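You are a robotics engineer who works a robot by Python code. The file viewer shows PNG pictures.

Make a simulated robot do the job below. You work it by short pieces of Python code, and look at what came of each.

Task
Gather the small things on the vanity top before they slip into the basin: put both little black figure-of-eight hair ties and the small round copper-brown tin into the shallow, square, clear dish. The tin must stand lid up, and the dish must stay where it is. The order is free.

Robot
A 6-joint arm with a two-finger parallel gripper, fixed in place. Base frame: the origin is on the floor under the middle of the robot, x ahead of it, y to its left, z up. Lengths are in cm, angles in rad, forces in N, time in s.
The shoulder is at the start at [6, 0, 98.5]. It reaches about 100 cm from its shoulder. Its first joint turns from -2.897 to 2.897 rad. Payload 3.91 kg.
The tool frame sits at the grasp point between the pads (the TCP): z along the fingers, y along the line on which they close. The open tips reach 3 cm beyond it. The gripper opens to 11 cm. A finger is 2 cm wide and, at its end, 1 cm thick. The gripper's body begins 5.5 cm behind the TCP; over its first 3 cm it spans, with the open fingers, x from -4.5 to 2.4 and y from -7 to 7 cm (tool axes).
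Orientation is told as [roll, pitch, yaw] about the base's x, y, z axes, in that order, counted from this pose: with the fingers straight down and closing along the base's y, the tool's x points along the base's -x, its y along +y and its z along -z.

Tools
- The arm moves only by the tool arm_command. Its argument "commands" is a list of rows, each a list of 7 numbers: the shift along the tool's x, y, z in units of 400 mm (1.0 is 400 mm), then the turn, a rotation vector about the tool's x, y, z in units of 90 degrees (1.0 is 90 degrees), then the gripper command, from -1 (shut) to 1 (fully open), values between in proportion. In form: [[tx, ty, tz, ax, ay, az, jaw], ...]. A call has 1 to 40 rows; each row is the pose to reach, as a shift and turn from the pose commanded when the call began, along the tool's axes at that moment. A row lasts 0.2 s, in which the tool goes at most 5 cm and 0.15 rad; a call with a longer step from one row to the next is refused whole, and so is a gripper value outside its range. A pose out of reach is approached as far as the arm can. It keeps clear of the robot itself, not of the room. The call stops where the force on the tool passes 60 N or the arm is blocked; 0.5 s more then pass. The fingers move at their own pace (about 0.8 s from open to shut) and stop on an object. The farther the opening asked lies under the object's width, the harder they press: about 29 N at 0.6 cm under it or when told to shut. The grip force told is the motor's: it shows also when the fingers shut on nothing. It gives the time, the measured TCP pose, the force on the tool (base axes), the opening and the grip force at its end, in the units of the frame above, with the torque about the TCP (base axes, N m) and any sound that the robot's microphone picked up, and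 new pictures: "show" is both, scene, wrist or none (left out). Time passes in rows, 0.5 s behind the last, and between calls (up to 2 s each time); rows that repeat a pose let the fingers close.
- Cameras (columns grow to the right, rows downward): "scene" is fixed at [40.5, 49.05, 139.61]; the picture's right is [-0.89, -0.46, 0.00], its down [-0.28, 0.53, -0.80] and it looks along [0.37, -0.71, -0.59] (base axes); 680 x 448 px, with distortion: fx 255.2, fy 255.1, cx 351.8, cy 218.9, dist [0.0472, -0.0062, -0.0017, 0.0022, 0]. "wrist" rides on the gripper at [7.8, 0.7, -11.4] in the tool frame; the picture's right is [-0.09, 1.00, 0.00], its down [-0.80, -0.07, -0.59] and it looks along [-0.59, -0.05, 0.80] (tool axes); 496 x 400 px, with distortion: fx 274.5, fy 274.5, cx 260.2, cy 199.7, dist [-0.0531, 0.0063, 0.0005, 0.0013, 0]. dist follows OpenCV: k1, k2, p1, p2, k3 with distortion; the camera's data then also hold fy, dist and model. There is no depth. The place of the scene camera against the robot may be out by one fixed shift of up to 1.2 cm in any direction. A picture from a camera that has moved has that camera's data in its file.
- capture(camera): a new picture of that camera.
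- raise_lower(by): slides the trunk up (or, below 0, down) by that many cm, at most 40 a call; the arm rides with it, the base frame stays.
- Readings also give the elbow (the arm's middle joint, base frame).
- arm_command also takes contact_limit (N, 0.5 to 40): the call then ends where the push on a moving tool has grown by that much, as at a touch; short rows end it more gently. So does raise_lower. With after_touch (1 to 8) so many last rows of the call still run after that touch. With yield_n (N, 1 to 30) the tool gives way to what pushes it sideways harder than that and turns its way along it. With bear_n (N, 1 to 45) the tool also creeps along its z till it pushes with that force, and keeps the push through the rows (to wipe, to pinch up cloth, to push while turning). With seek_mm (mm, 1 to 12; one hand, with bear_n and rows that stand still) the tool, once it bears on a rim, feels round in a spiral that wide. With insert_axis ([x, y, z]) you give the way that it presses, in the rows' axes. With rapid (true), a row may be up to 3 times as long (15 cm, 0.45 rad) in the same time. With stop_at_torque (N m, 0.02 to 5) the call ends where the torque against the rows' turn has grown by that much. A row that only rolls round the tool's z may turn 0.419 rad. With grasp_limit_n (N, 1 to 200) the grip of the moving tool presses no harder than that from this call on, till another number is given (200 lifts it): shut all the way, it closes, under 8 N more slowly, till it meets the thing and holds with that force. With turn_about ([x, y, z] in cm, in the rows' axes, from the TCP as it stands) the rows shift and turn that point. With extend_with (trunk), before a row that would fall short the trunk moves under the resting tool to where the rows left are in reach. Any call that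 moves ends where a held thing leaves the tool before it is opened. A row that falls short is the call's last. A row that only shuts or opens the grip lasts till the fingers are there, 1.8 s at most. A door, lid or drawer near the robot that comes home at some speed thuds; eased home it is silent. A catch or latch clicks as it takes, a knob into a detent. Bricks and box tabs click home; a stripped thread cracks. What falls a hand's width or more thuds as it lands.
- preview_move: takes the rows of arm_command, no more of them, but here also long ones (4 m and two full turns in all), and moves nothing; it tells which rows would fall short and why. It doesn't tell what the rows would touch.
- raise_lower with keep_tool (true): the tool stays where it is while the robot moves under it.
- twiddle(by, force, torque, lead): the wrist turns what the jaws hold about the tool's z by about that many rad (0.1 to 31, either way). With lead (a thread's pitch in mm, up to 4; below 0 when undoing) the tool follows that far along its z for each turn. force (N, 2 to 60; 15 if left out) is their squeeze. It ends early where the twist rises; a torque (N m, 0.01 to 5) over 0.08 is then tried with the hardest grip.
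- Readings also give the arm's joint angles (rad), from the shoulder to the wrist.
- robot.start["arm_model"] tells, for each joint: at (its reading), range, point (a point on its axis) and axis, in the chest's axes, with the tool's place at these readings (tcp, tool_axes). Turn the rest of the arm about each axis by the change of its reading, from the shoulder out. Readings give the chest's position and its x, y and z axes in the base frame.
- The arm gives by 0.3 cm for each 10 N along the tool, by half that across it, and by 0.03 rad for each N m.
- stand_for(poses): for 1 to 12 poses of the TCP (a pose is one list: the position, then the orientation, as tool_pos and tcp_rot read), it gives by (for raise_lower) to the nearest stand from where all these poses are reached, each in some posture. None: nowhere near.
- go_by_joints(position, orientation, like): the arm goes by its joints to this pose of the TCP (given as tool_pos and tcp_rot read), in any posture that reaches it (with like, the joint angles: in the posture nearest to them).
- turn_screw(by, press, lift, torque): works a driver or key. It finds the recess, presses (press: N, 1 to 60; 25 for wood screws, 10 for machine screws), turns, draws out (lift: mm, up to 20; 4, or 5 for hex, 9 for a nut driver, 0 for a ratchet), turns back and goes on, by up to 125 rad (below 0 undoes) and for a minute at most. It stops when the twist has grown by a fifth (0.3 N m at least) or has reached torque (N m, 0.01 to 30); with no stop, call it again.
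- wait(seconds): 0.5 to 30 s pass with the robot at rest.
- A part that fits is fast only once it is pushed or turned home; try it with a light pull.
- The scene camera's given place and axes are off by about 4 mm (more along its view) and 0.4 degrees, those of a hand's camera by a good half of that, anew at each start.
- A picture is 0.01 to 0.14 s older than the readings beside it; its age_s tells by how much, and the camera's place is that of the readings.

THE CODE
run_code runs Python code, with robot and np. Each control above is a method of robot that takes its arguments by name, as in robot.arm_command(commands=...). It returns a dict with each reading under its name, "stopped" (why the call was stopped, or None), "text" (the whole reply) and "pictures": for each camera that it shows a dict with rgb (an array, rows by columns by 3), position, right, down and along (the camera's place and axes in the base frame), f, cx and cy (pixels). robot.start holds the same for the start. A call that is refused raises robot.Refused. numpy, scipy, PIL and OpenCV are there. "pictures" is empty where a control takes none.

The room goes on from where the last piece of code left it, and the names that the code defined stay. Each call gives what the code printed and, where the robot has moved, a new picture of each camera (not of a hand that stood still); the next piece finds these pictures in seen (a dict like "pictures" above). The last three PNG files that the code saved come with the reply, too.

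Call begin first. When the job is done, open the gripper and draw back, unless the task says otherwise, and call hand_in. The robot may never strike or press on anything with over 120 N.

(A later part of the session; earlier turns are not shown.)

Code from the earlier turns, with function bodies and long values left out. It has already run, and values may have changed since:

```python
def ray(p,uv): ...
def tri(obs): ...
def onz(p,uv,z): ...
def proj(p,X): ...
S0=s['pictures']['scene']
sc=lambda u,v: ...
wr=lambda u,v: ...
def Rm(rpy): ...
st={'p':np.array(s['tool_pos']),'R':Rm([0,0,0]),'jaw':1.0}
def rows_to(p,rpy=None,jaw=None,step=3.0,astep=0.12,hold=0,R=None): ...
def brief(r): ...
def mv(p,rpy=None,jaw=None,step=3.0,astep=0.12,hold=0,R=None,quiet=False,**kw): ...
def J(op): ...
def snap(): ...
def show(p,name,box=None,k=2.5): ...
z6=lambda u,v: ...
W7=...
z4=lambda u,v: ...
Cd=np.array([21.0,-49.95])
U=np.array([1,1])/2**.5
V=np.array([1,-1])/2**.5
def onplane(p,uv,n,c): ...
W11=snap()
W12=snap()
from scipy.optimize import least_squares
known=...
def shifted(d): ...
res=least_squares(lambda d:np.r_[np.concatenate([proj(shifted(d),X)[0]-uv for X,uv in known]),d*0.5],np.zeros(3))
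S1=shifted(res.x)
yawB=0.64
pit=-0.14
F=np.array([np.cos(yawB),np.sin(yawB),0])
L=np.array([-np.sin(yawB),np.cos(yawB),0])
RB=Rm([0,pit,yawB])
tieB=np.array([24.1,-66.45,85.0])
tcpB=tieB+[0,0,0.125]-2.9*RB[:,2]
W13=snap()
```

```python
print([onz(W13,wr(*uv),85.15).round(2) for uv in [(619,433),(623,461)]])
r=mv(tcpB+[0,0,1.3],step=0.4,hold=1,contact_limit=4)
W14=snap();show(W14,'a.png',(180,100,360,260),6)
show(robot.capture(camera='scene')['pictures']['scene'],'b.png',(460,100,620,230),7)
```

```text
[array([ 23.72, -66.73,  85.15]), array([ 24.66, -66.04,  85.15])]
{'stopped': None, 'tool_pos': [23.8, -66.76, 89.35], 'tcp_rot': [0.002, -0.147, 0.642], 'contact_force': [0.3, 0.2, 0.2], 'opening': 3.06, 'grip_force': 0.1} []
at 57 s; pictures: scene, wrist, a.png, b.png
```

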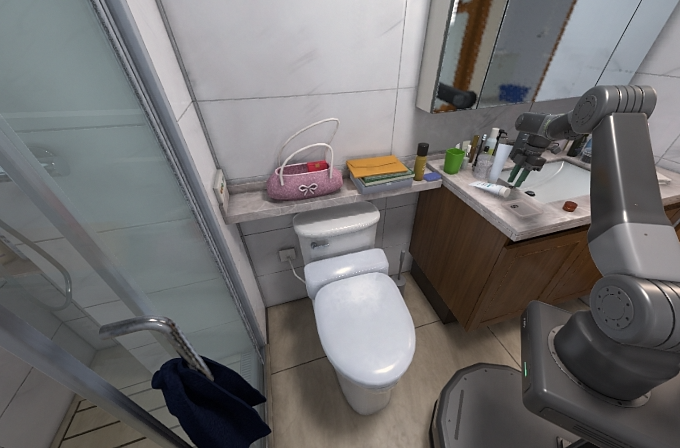

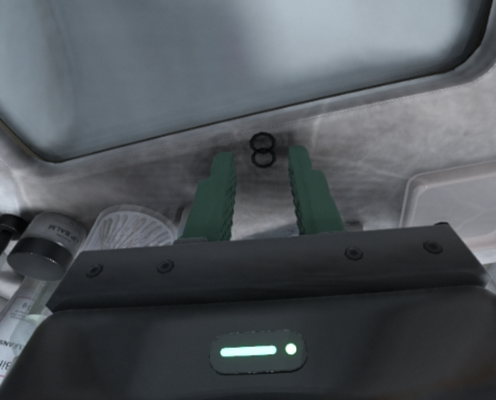

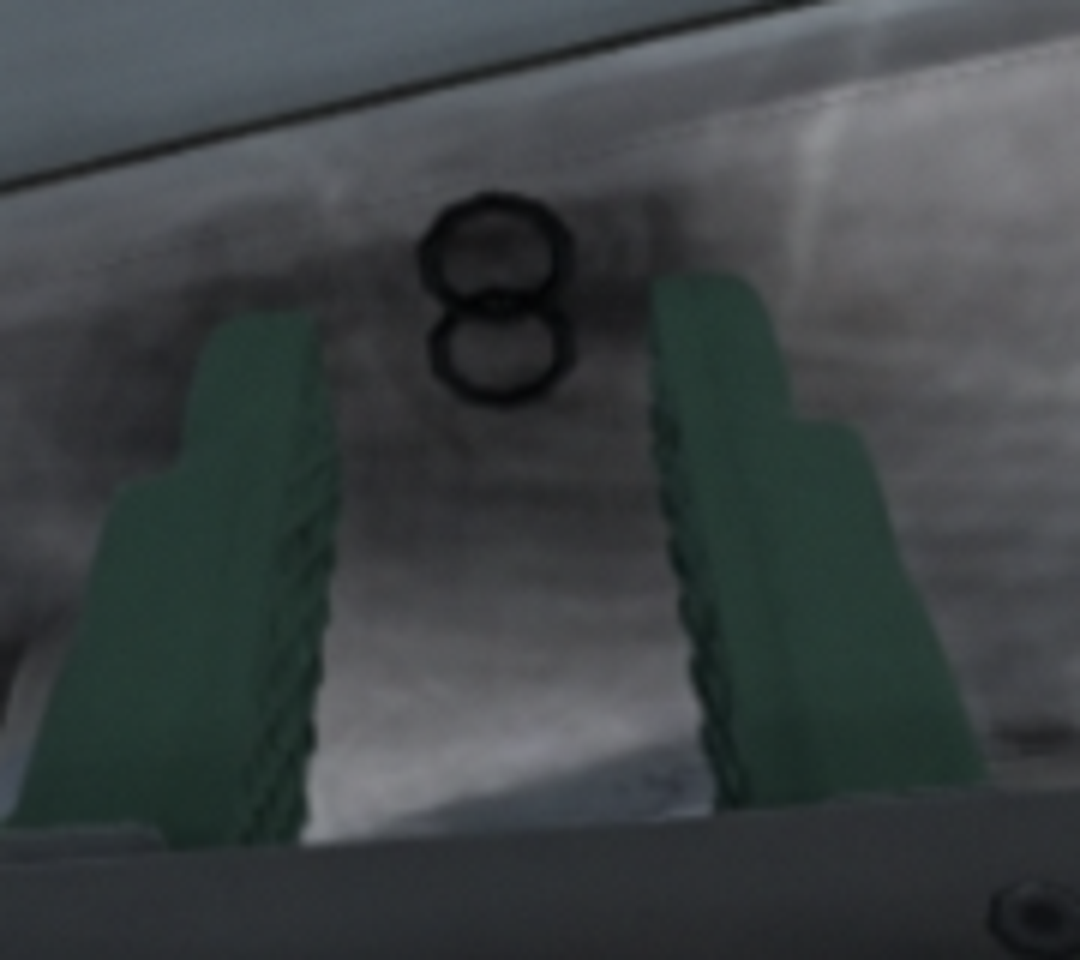

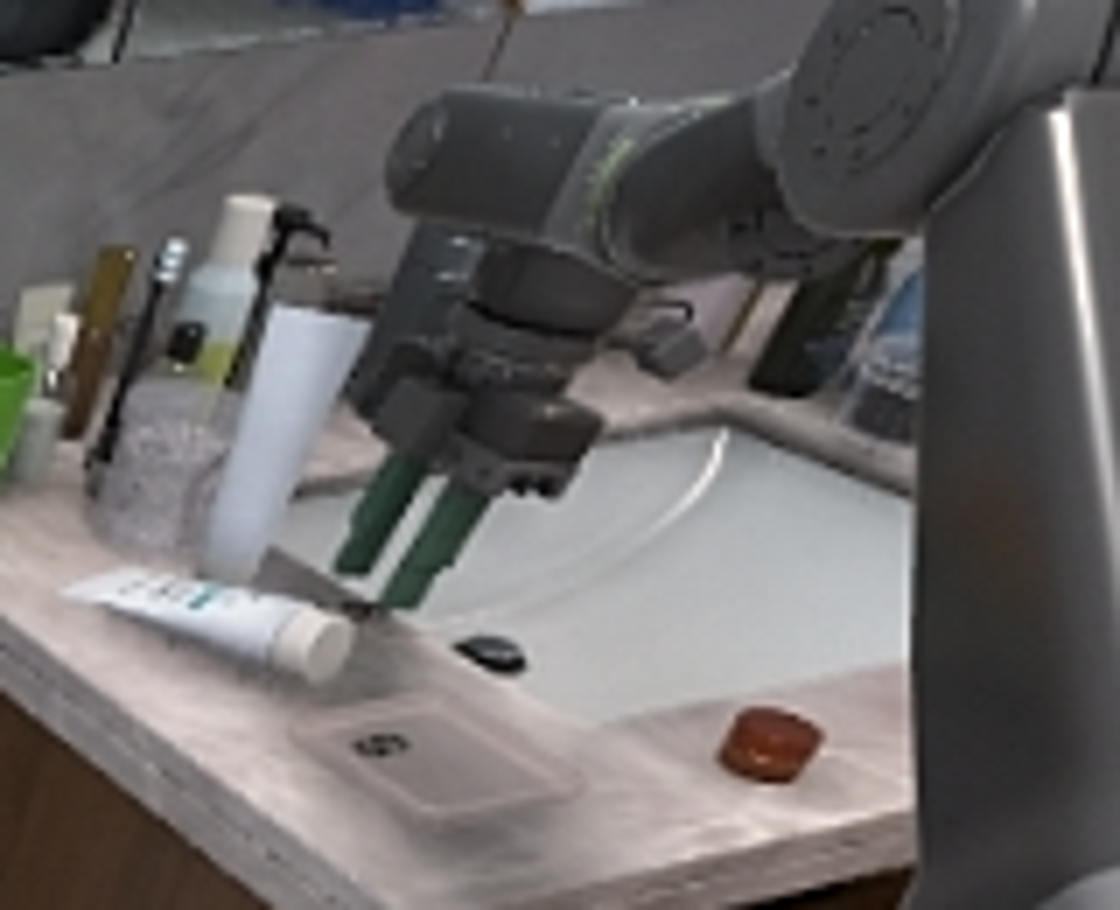

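```python
print([onz(W14,z6(*uv),85.15).round(2) for uv in [(496,254),(502,349)]])
r=mv(tcpB+0.1*L-0.05*F+[0,0,-0.45],step=0.08,contact_limit=2.5)
W15=snap();show(W15,'a.png',(180,100,360,260),6)
r=robot.wait(seconds=0.6);brief(r)
```

```text
[array([ 23.7 , -66.7 ,  85.15]), array([ 24.69, -66.01,  85.15])]
{'stopped': "stopped in row 21: the force on the tool changed by as much as was asked; the commanded pose now lies on the row's line, as far along as the tool got", 'tool_pos': [23.81, -66.61, 88.02], 'tcp_rot': [0.002, -0.147, 0.642], 'contact_force': [0.2, -0.7, 0.0], 'opening': 3.06, 'grip_force': 0.0} []
{'stopped': None, 'tool_pos': [23.83, -66.6, 88.04], 'tcp_rot': [0.002, -0.147, 0.642], 'contact_force': [0.4, -1.2, 0.3], 'opening': 3.06, 'grip_force': 0.1} []
at 62 s; pictures: scene, wrist, a.png
```

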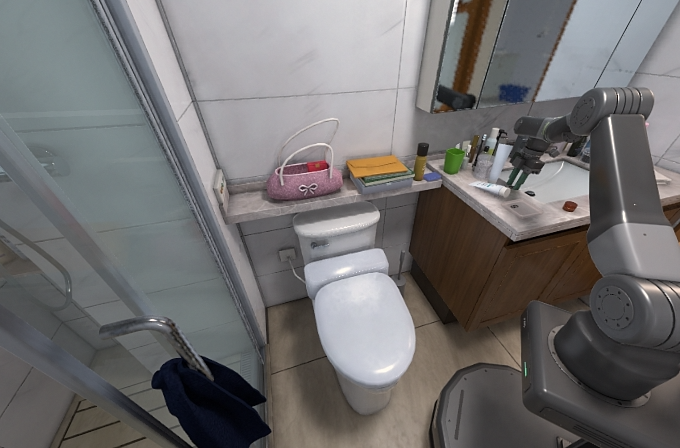

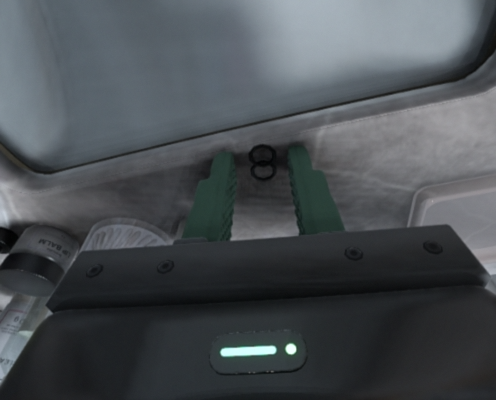

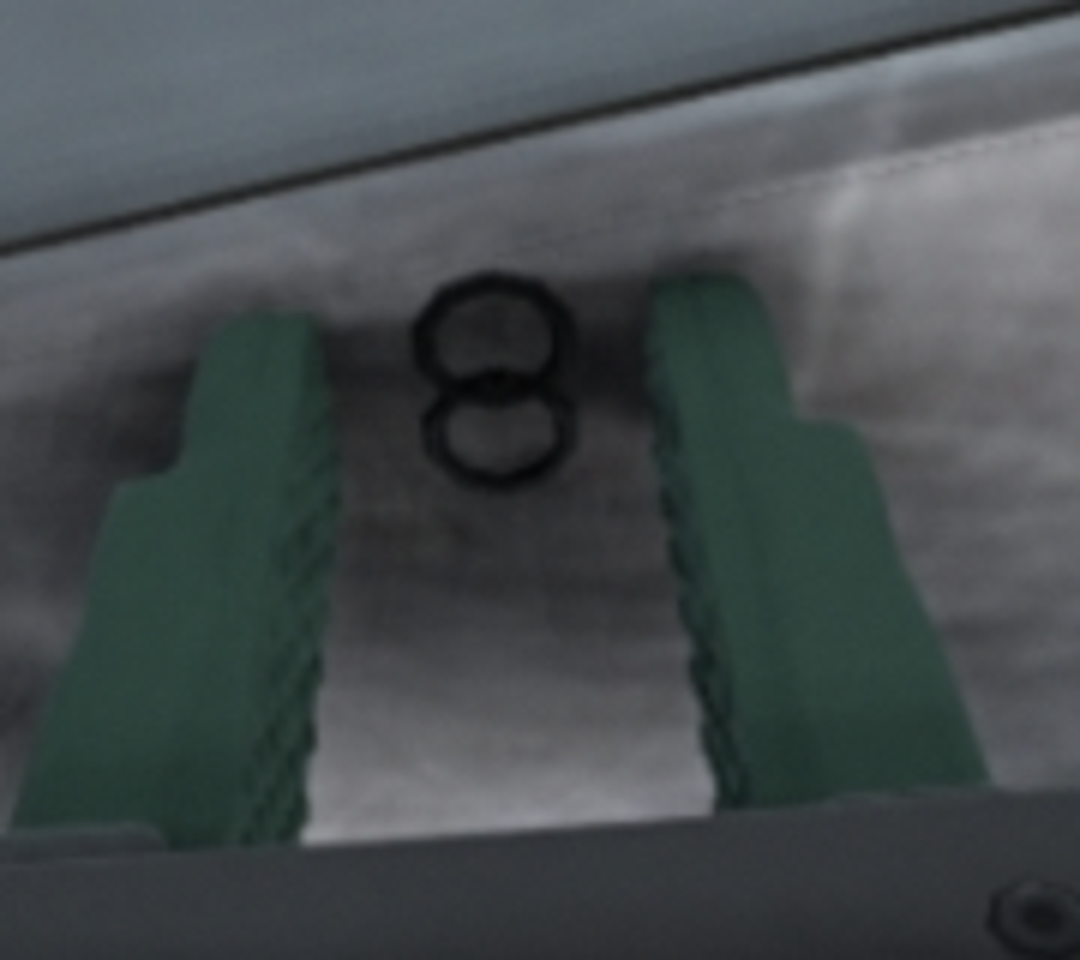

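```python
r=mv(st['p']+[0,0,-0.04],hold=2)
r=mv(st['p'],jaw=-1,hold=8,grasp_limit_n=6)
W16=snap();show(W16,'a.png',(180,100,360,260),6)
```

```text
{'stopped': None, 'tool_pos': [23.85, -66.79, 88.02], 'tcp_rot': [0.002, -0.147, 0.642], 'contact_force': [-1.2, 2.2, 2.3], 'opening': 3.03, 'grip_force': 0.1} []
{'stopped': None, 'tool_pos': [23.82, -66.77, 88.01], 'tcp_rot': [0.002, -0.143, 0.641], 'contact_force': [0.0, 0.2, 2.1], 'opening': 1.55, 'grip_force': 6.5} []
at 66 s; pictures: scene, wrist, a.png
```

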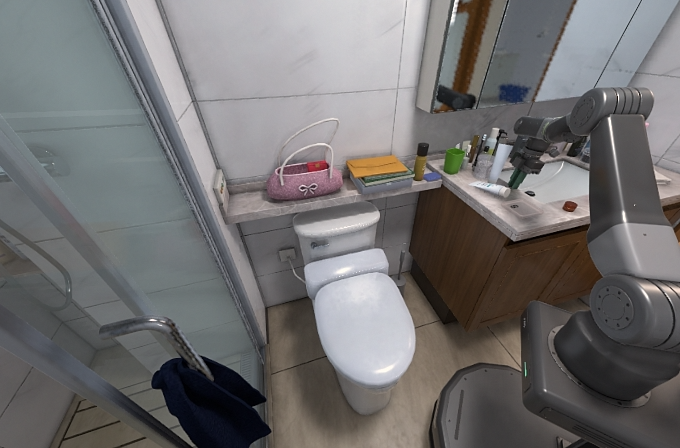

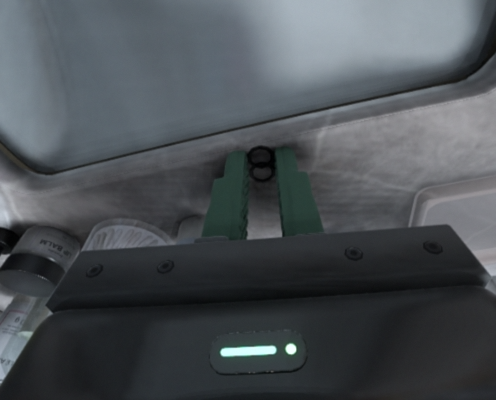

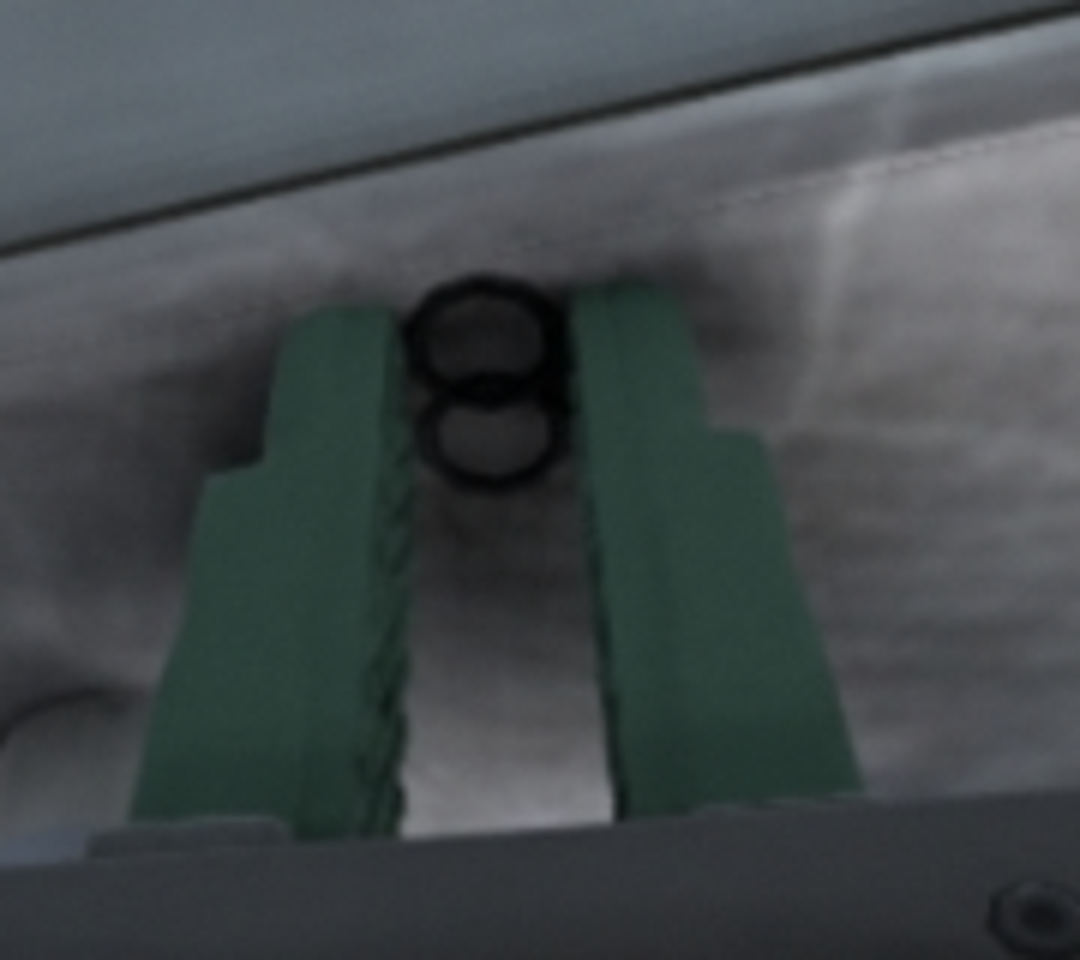

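```python
r=mv(st['p']+[0,0.1,0.7],step=0.2)
r=mv([22.6,-61.5,89.2],step=0.6,hold=1)
W17=snap();show(W17,'a.png',(180,100,360,260),6)
```

```text
{'stopped': None, 'tool_pos': [23.78, -66.66, 88.68], 'tcp_rot': [0.003, -0.141, 0.641], 'contact_force': [-0.1, -0.7, 0.2], 'opening': 1.55, 'grip_force': 6.3} []
{'stopped': 'stopped in row 10: the held thing left the tool; the commanded pose is now the measured one', 'tool_pos': [22.61, -61.7, 89.07], 'tcp_rot': [0.002, -0.143, 0.641], 'contact_force': [-0.1, 0.6, 0.0], 'opening': 0.0, 'grip_force': 11.5} []
at 69 s; pictures: scene, wrist, a.png
```

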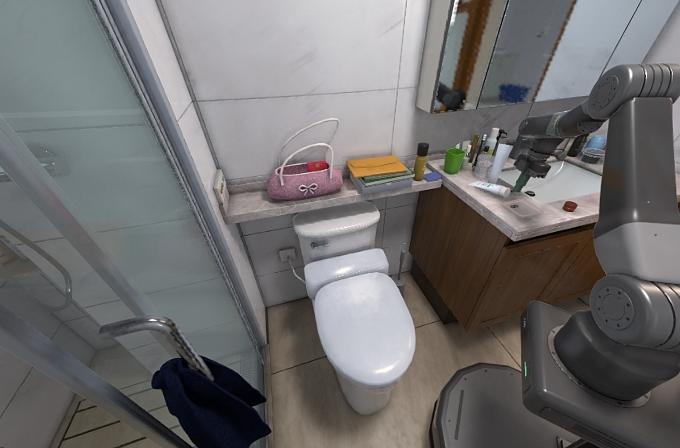

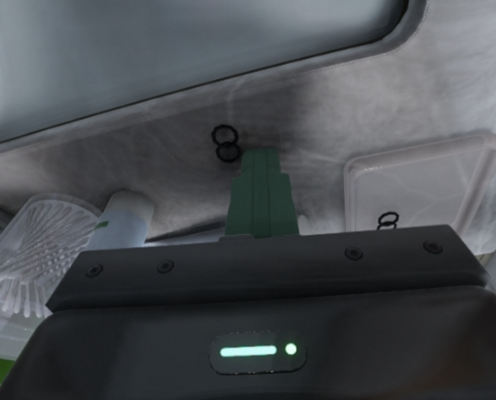

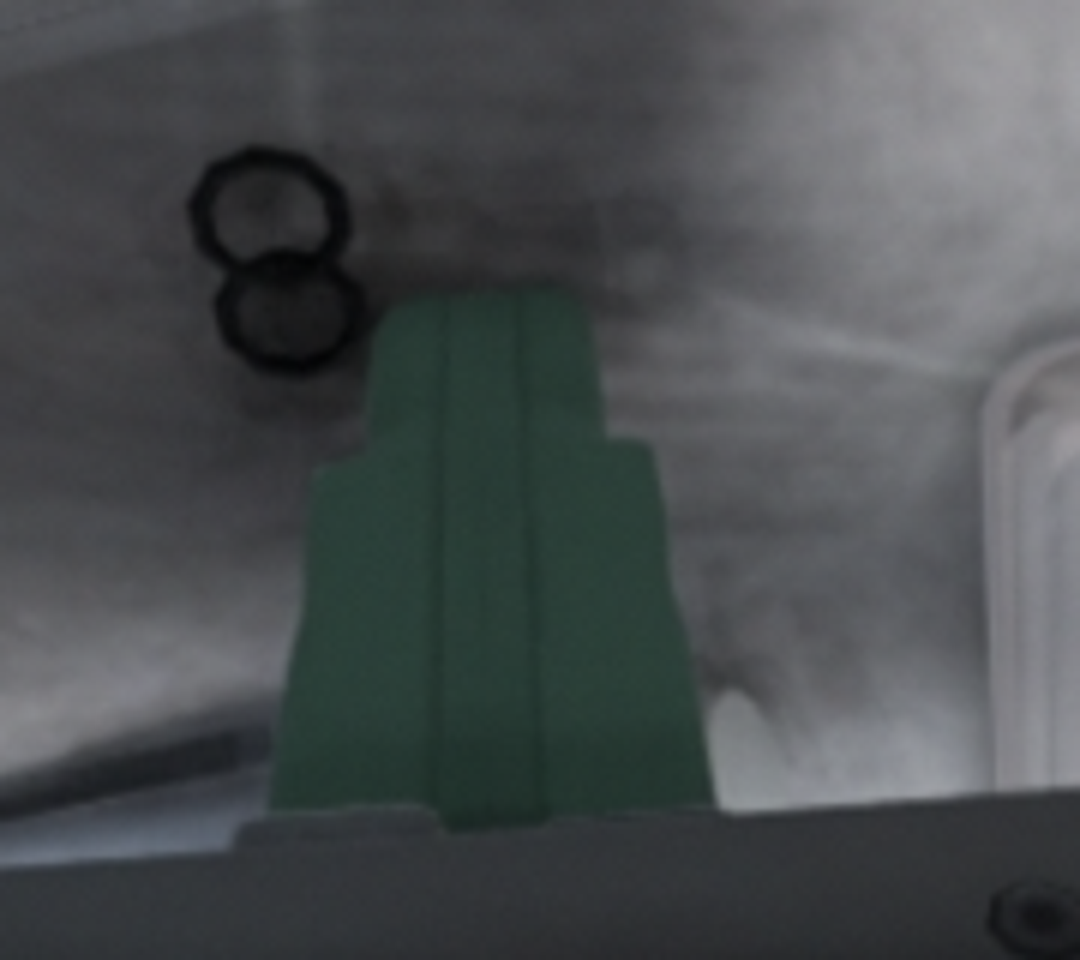

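```python
a,b=[onz(W17,z6(*uv),85.15) for uv in [(269,211),(291,314)]]
print(a,b,(a+b)/2,np.arctan2(*(b-a)[1::-1]))
r=mv(st['p']+[0,0,1.5],step=0.5)
r=mv(st['p'],jaw=J(3.0),hold=5,grasp_limit_n=10)
W18=snap();show(W18,'a.png',(180,80,360,240),6)
```

```text
[ 23.13491447 -63.69713904  85.15      ] [ 24.1105078  -62.95424012  85.15      ] [ 23.62271113 -63.32568958  85.15      ] 0.6508105800047932
{'stopped': None, 'tool_pos': [22.52, -61.58, 90.46], 'tcp_rot': [0.003, -0.143, 0.641], 'contact_force': [-1.2, 0.1, -0.7], 'opening': 0.0, 'grip_force': 10.7} []
{'stopped': None, 'tool_pos': [22.49, -61.59, 90.49], 'tcp_rot': [0.003, -0.143, 0.641], 'contact_force': [-0.4, 0.7, -0.2], 'opening': 2.98, 'grip_force': 0.1} []
at 72 s; pictures: scene, wrist, a.png
```

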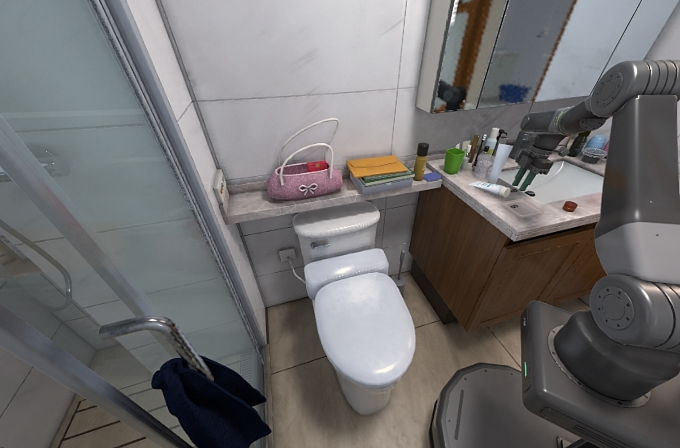

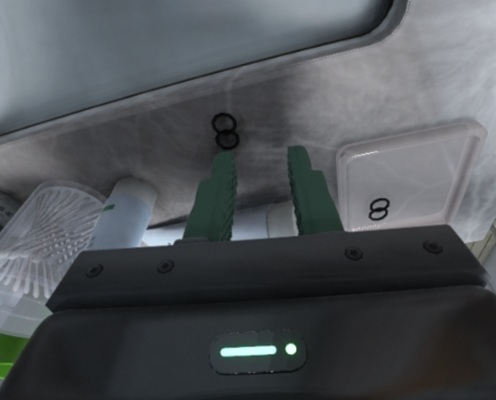

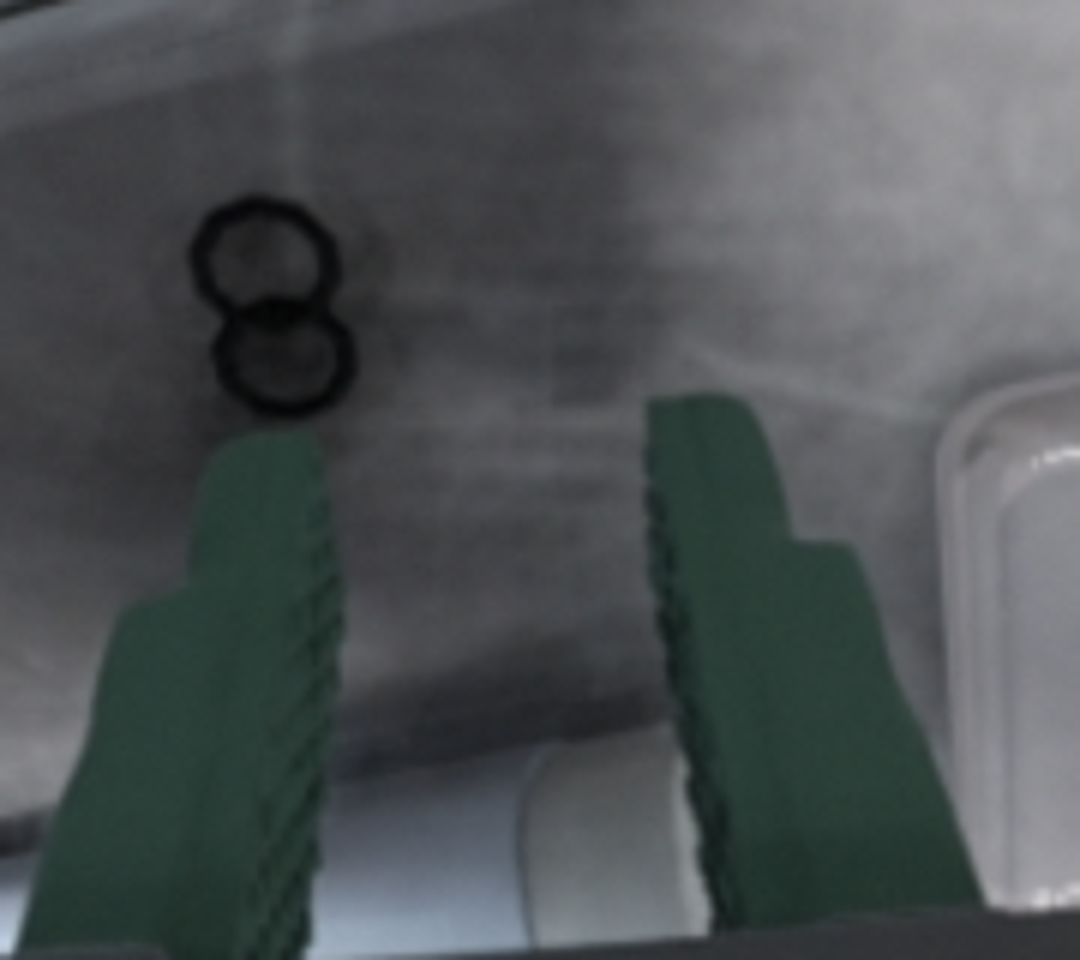

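```python
z6b=lambda u,v:(180+u/6-.5,80+v/6-.5)
a,b=[onz(W18,z6b(*uv),85.15) for uv in [(265,260),(285,358)]]
print(a,b,(a+b)/2,np.arctan2(*(b-a)[1::-1]))
yawB=0.48
F=np.array([np.cos(yawB),np.sin(yawB),0]);L=np.array([-np.sin(yawB),np.cos(yawB),0])
RB=Rm([0,-0.01,yawB]);tieB=np.array([23.62,-63.33,87.9])-0.15*F
r=mv([21.5,-62.3,90.5],R=RB,astep=0.05,hold=1)
r=mv(tieB+[0,0,1.3],step=0.3,hold=1,contact_limit=4)
W19=snap();show(W19,'a.png',(180,100,360,260),6)
show(robot.capture(camera='scene')['pictures']['scene'],'b.png',(460,100,620,230),7)
```

```text
[ 23.05370191 -63.79197619  85.15      ] [ 24.01508288 -63.06557721  85.15      ] [ 23.53439239 -63.4287767   85.15      ] 0.6470619203050614
{'stopped': None, 'tool_pos': [21.47, -62.17, 90.52], 'tcp_rot': [-0.004, -0.009, 0.478], 'contact_force': [0.0, 0.9, 0.1], 'opening': 2.98, 'grip_force': 0.0} []
{'stopped': None, 'tool_pos': [23.58, -63.27, 89.33], 'tcp_rot': [-0.002, -0.009, 0.478], 'contact_force': [-0.4, 0.5, -0.2], 'opening': 2.98, 'grip_force': 0.1} []
at 76 s; pictures: scene, wrist, a.png, b.png
```

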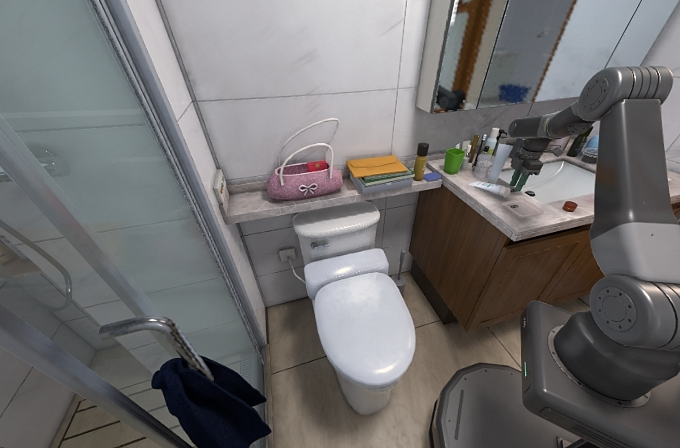

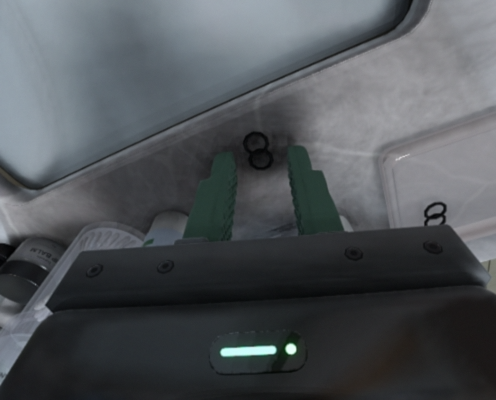

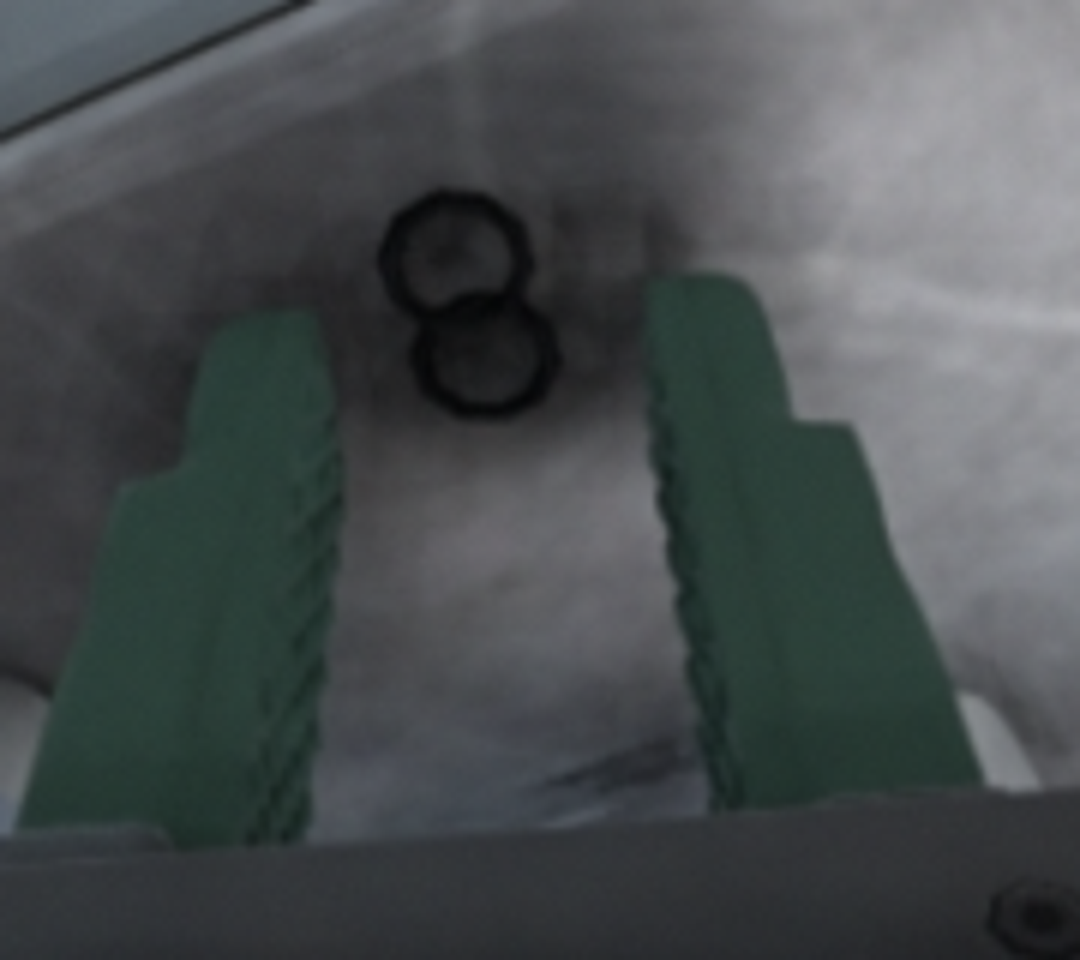

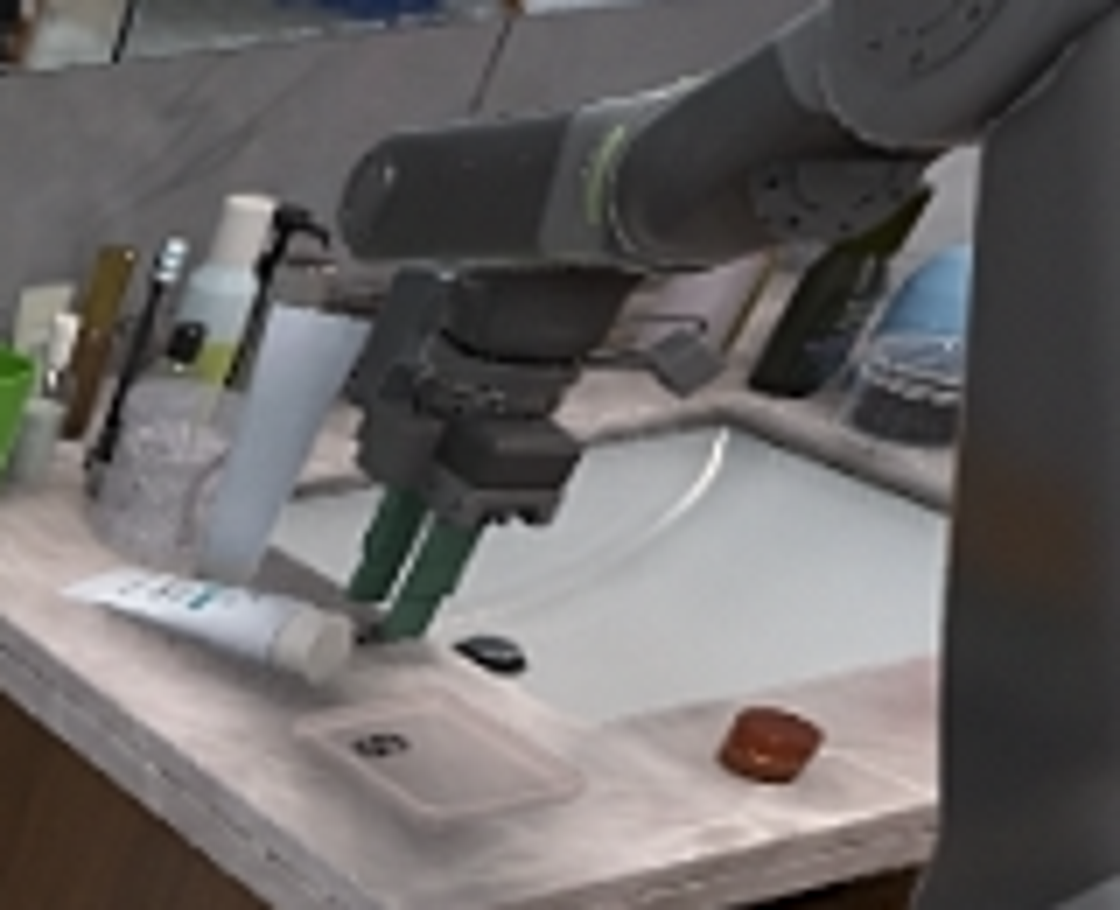

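```python
a,b=[onz(W19,z6(*uv),85.15) for uv in [(455,257),(486,356)]]
print(a,b,(a+b)/2,np.arctan2(*(b-a)[1::-1]))
t=(a+b)/2-0.17*F-0.04*L
r=mv([t[0],t[1],88.7],step=0.3,hold=1)
r=mv([t[0],t[1],87.45],step=0.08,contact_limit=2.5)
W20=snap();show(W20,'a.png',(180,100,360,260),6)
r=robot.wait(seconds=0.6);brief(r)
```

```text
[ 23.12939196 -63.79099029  85.15      ] [ 24.06568363 -63.06381189  85.15      ] [ 23.5975378  -63.42740109  85.15      ] 0.6603450706016298
{'stopped': None, 'tool_pos': [23.61, -63.48, 88.83], 'tcp_rot': [-0.004, -0.009, 0.478], 'contact_force': [-0.7, 0.0, -0.2], 'opening': 2.98, 'grip_force': 0.0} []
{'stopped': "stopped in row 15: the force on the tool changed by as much as was asked; the commanded pose now lies on the row's line, as far along as the tool got", 'tool_pos': [23.48, -63.52, 87.85], 'tcp_rot': [-0.002, -0.009, 0.478], 'contact_force': [-0.6, -0.1, -0.2], 'opening': 2.98, 'grip_force': 0.0} []
{'stopped': None, 'tool_pos': [23.48, -63.52, 87.87], 'tcp_rot': [-0.004, -0.009, 0.478], 'contact_force': [0.2, -0.9, 0.7], 'opening': 2.98, 'grip_force': 0.0} []
at 81 s; pictures: scene, wrist, a.png
```

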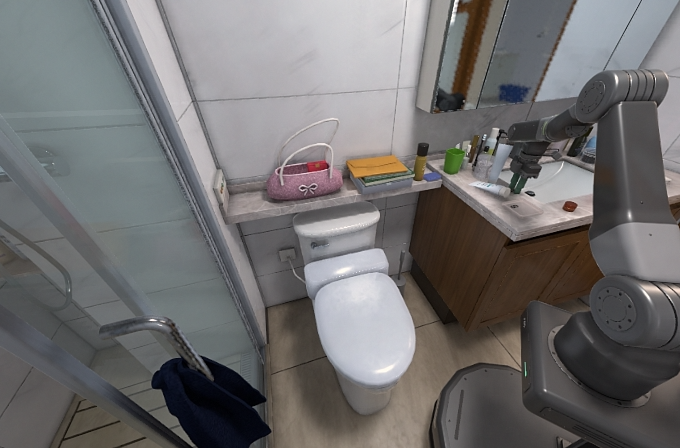

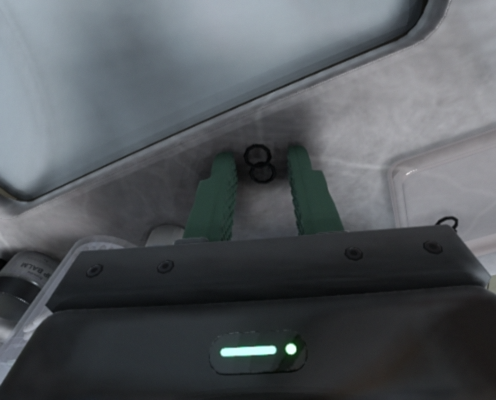

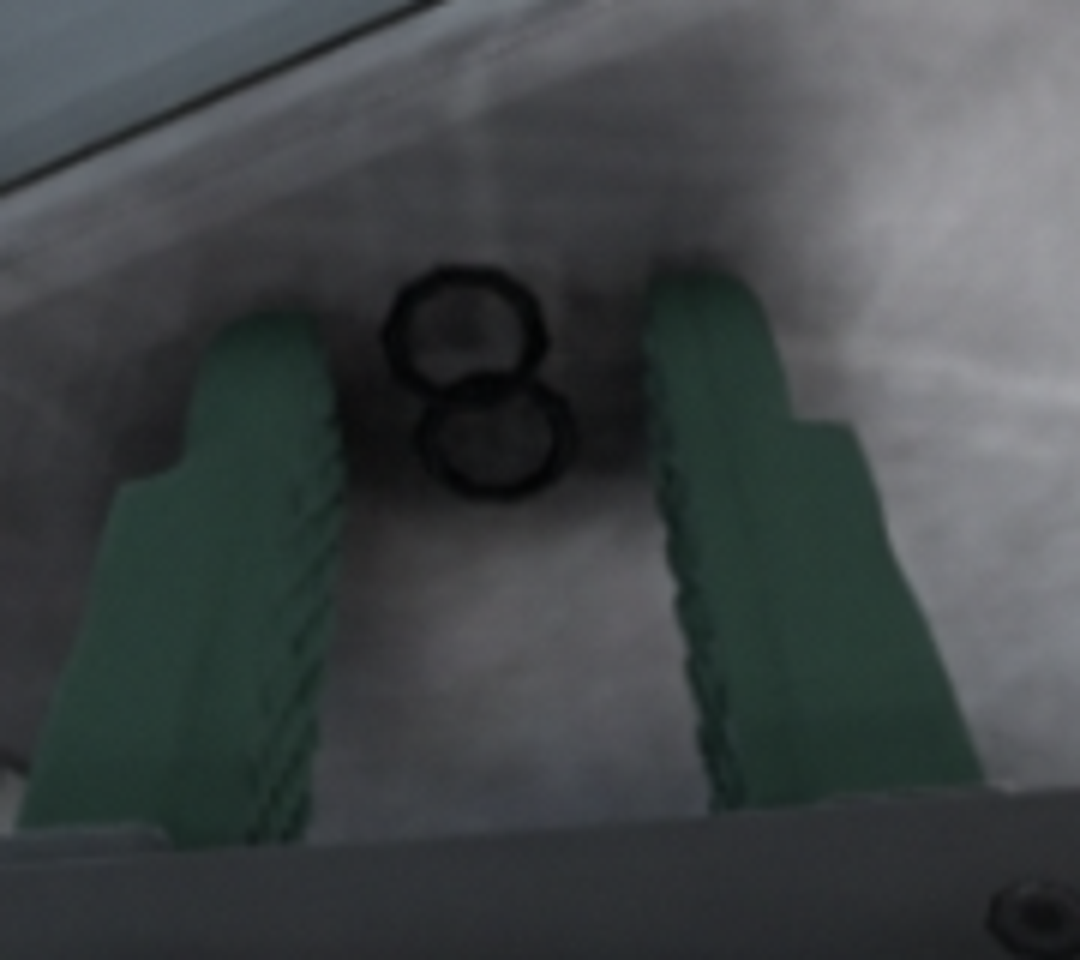

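```python
r=mv(st['p']+[0,0,-0.02],hold=2)
r=mv(st['p'],jaw=-1,hold=8,grasp_limit_n=6)
W21=snap();show(W21,'a.png',(180,100,360,260),6)
```

```text
{'stopped': None, 'tool_pos': [23.48, -63.53, 87.85], 'tcp_rot': [-0.004, -0.009, 0.478], 'contact_force': [1.0, -0.5, 1.3], 'opening': 2.99, 'grip_force': 0.0} []
{'stopped': None, 'tool_pos': [23.46, -63.47, 87.94], 'tcp_rot': [0.001, -0.01, 0.477], 'contact_force': [0.6, -0.7, 2.4], 'opening': 1.55, 'grip_force': 3.9} []
at 85 s; pictures: scene, wrist, a.png
```

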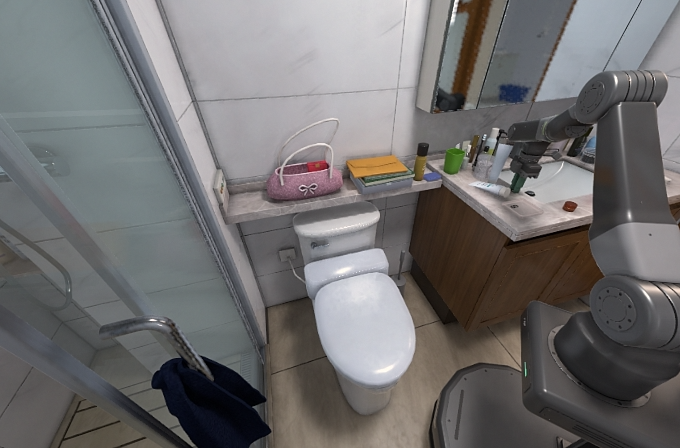

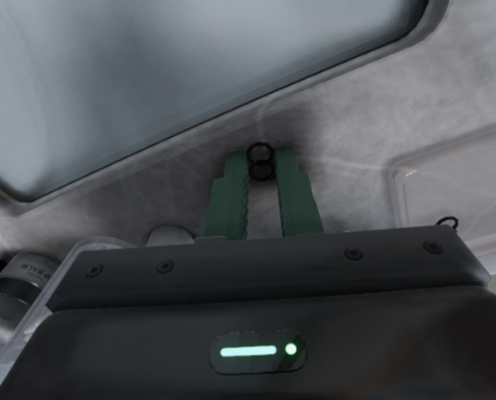

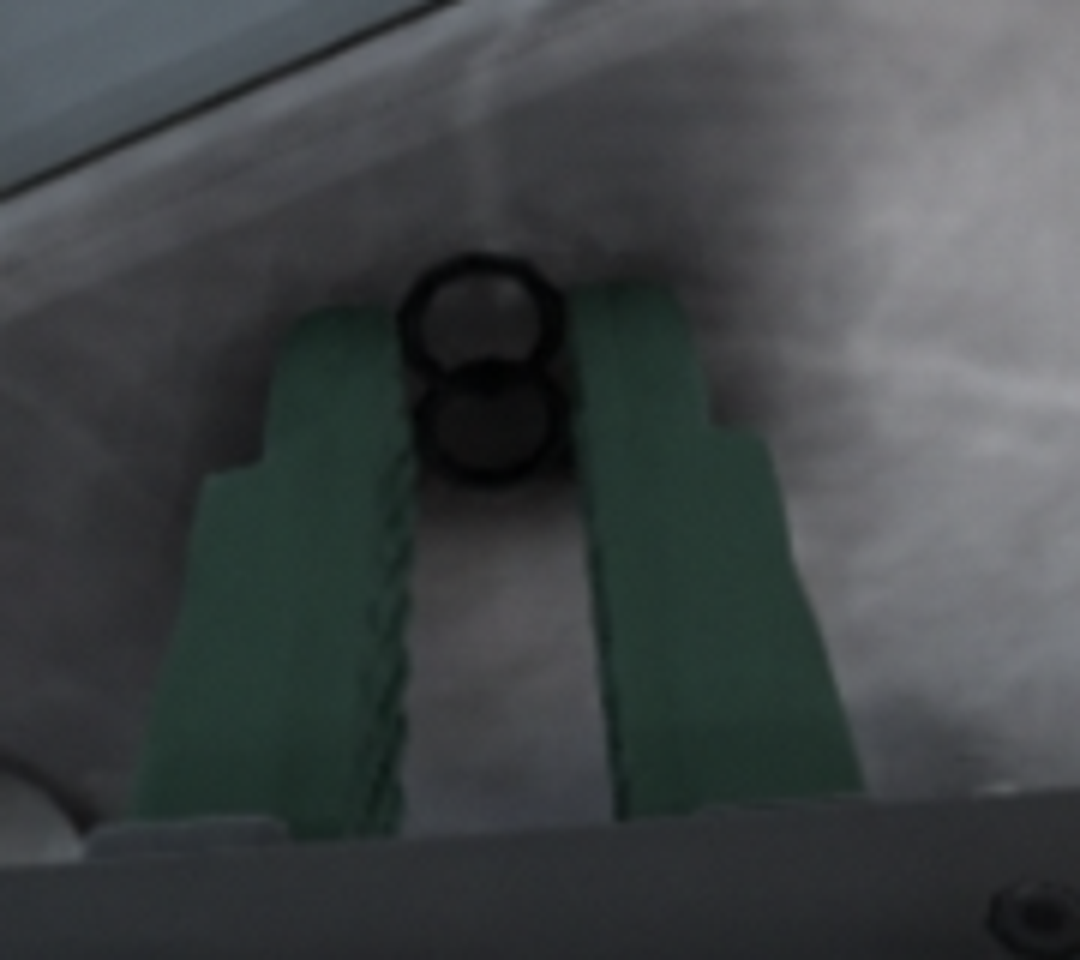

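```python
r=mv(st['p'],hold=3)
r=mv(st['p']+[-0.05,0.05,0.7],step=0.2)
r=mv([22.0,-60.0,89.0],step=0.5,hold=3)
W22=snap();show(W22,'a.png',(180,100,360,260),6)
```

```text
{'stopped': None, 'tool_pos': [23.46, -63.47, 87.94], 'tcp_rot': [0.001, -0.01, 0.477], 'contact_force': [0.1, 0.3, 2.4], 'opening': 1.55, 'grip_force': 3.8} []
{'stopped': None, 'tool_pos': [23.42, -63.58, 88.57], 'tcp_rot': [0.0, -0.01, 0.477], 'contact_force': [0.5, 0.0, -0.7], 'opening': 1.58, 'grip_force': 4.1} []
{'stopped': None, 'tool_pos': [21.96, -60.07, 88.94], 'tcp_rot': [0.001, -0.01, 0.477], 'contact_force': [-0.3, 0.9, -0.3], 'opening': 1.58, 'grip_force': 3.9} []
at 89 s; pictures: scene, wrist, a.png
```

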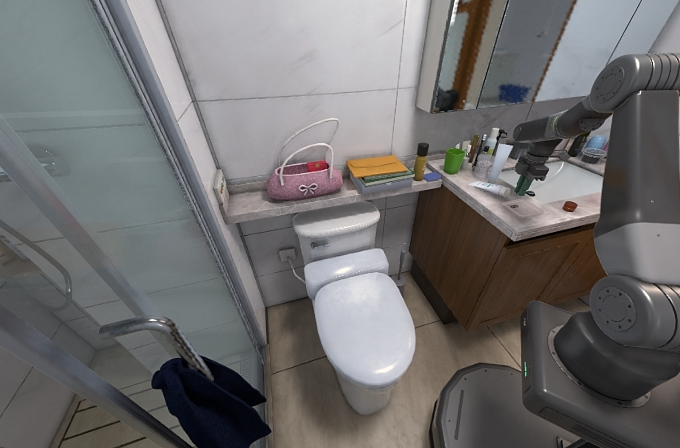

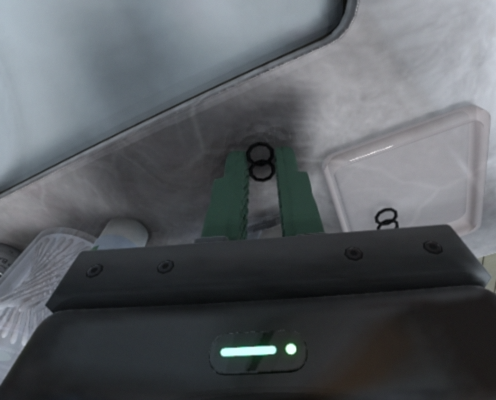

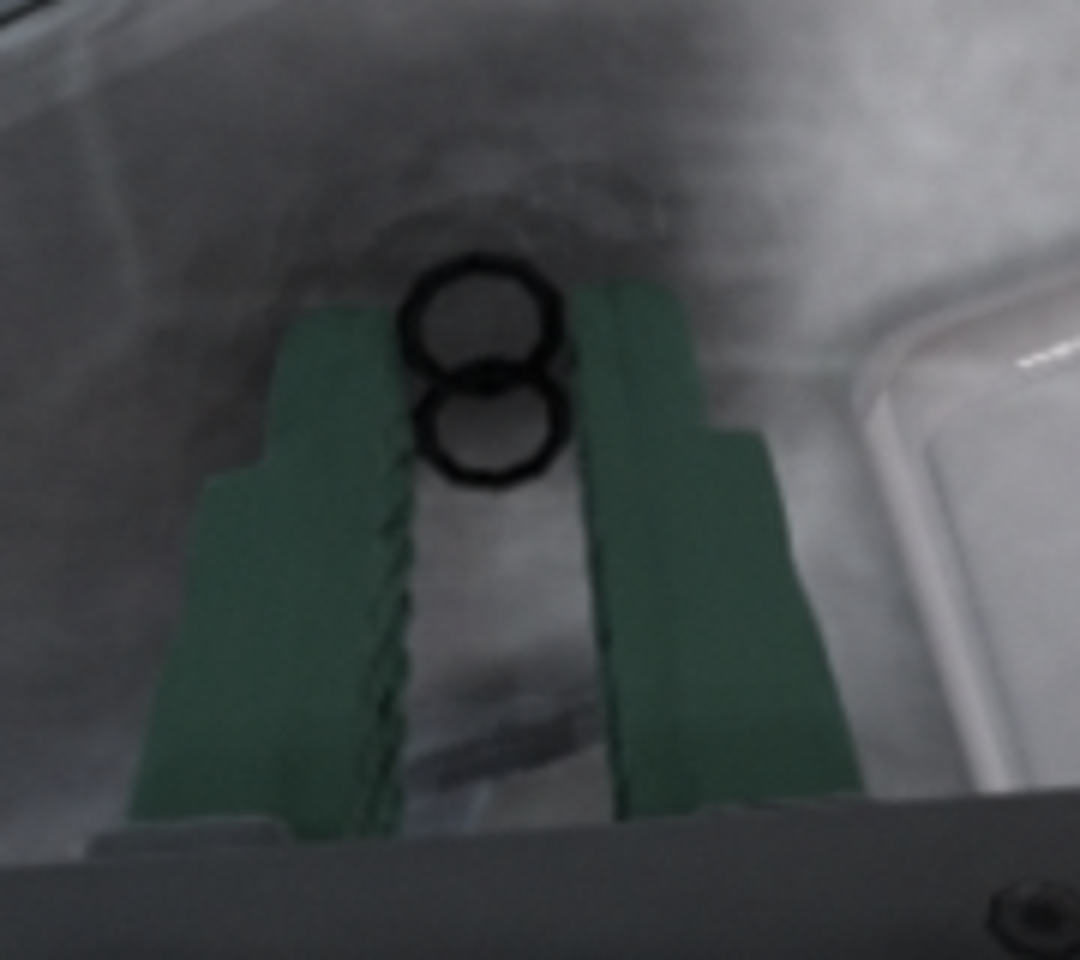

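```python
pb=Cd-1.75*U+1.45*V
r=mv([21.8,-59.8,90.6],step=0.4)
if not r['stopped']:
    r=mv([*pb,90.6],rpy=[0,0,np.pi/4],step=0.7,astep=0.05,hold=1)
if not r['stopped']:
    r=mv([*pb,89.3],step=0.4,hold=1)
W23=snap();show(W23,'a.png',(130,40,400,260),4)
```

```text
{'stopped': None, 'tool_pos': [21.91, -59.78, 90.63], 'tcp_rot': [0.0, -0.01, 0.477], 'contact_force': [0.2, -1.0, -0.1], 'opening': 1.58, 'grip_force': 4.3} []
{'stopped': None, 'tool_pos': [20.75, -52.35, 90.64], 'tcp_rot': [-0.001, -0.003, 0.787], 'contact_force': [0.7, 0.4, 0.6], 'opening': 1.58, 'grip_force': 4.0} []
{'stopped': None, 'tool_pos': [20.76, -52.17, 89.29], 'tcp_rot': [0.001, -0.005, 0.787], 'contact_force': [0.7, -0.5, -0.9], 'opening': 1.58, 'grip_force': 4.4} []
at 94 s; pictures: scene, wrist, a.png
```

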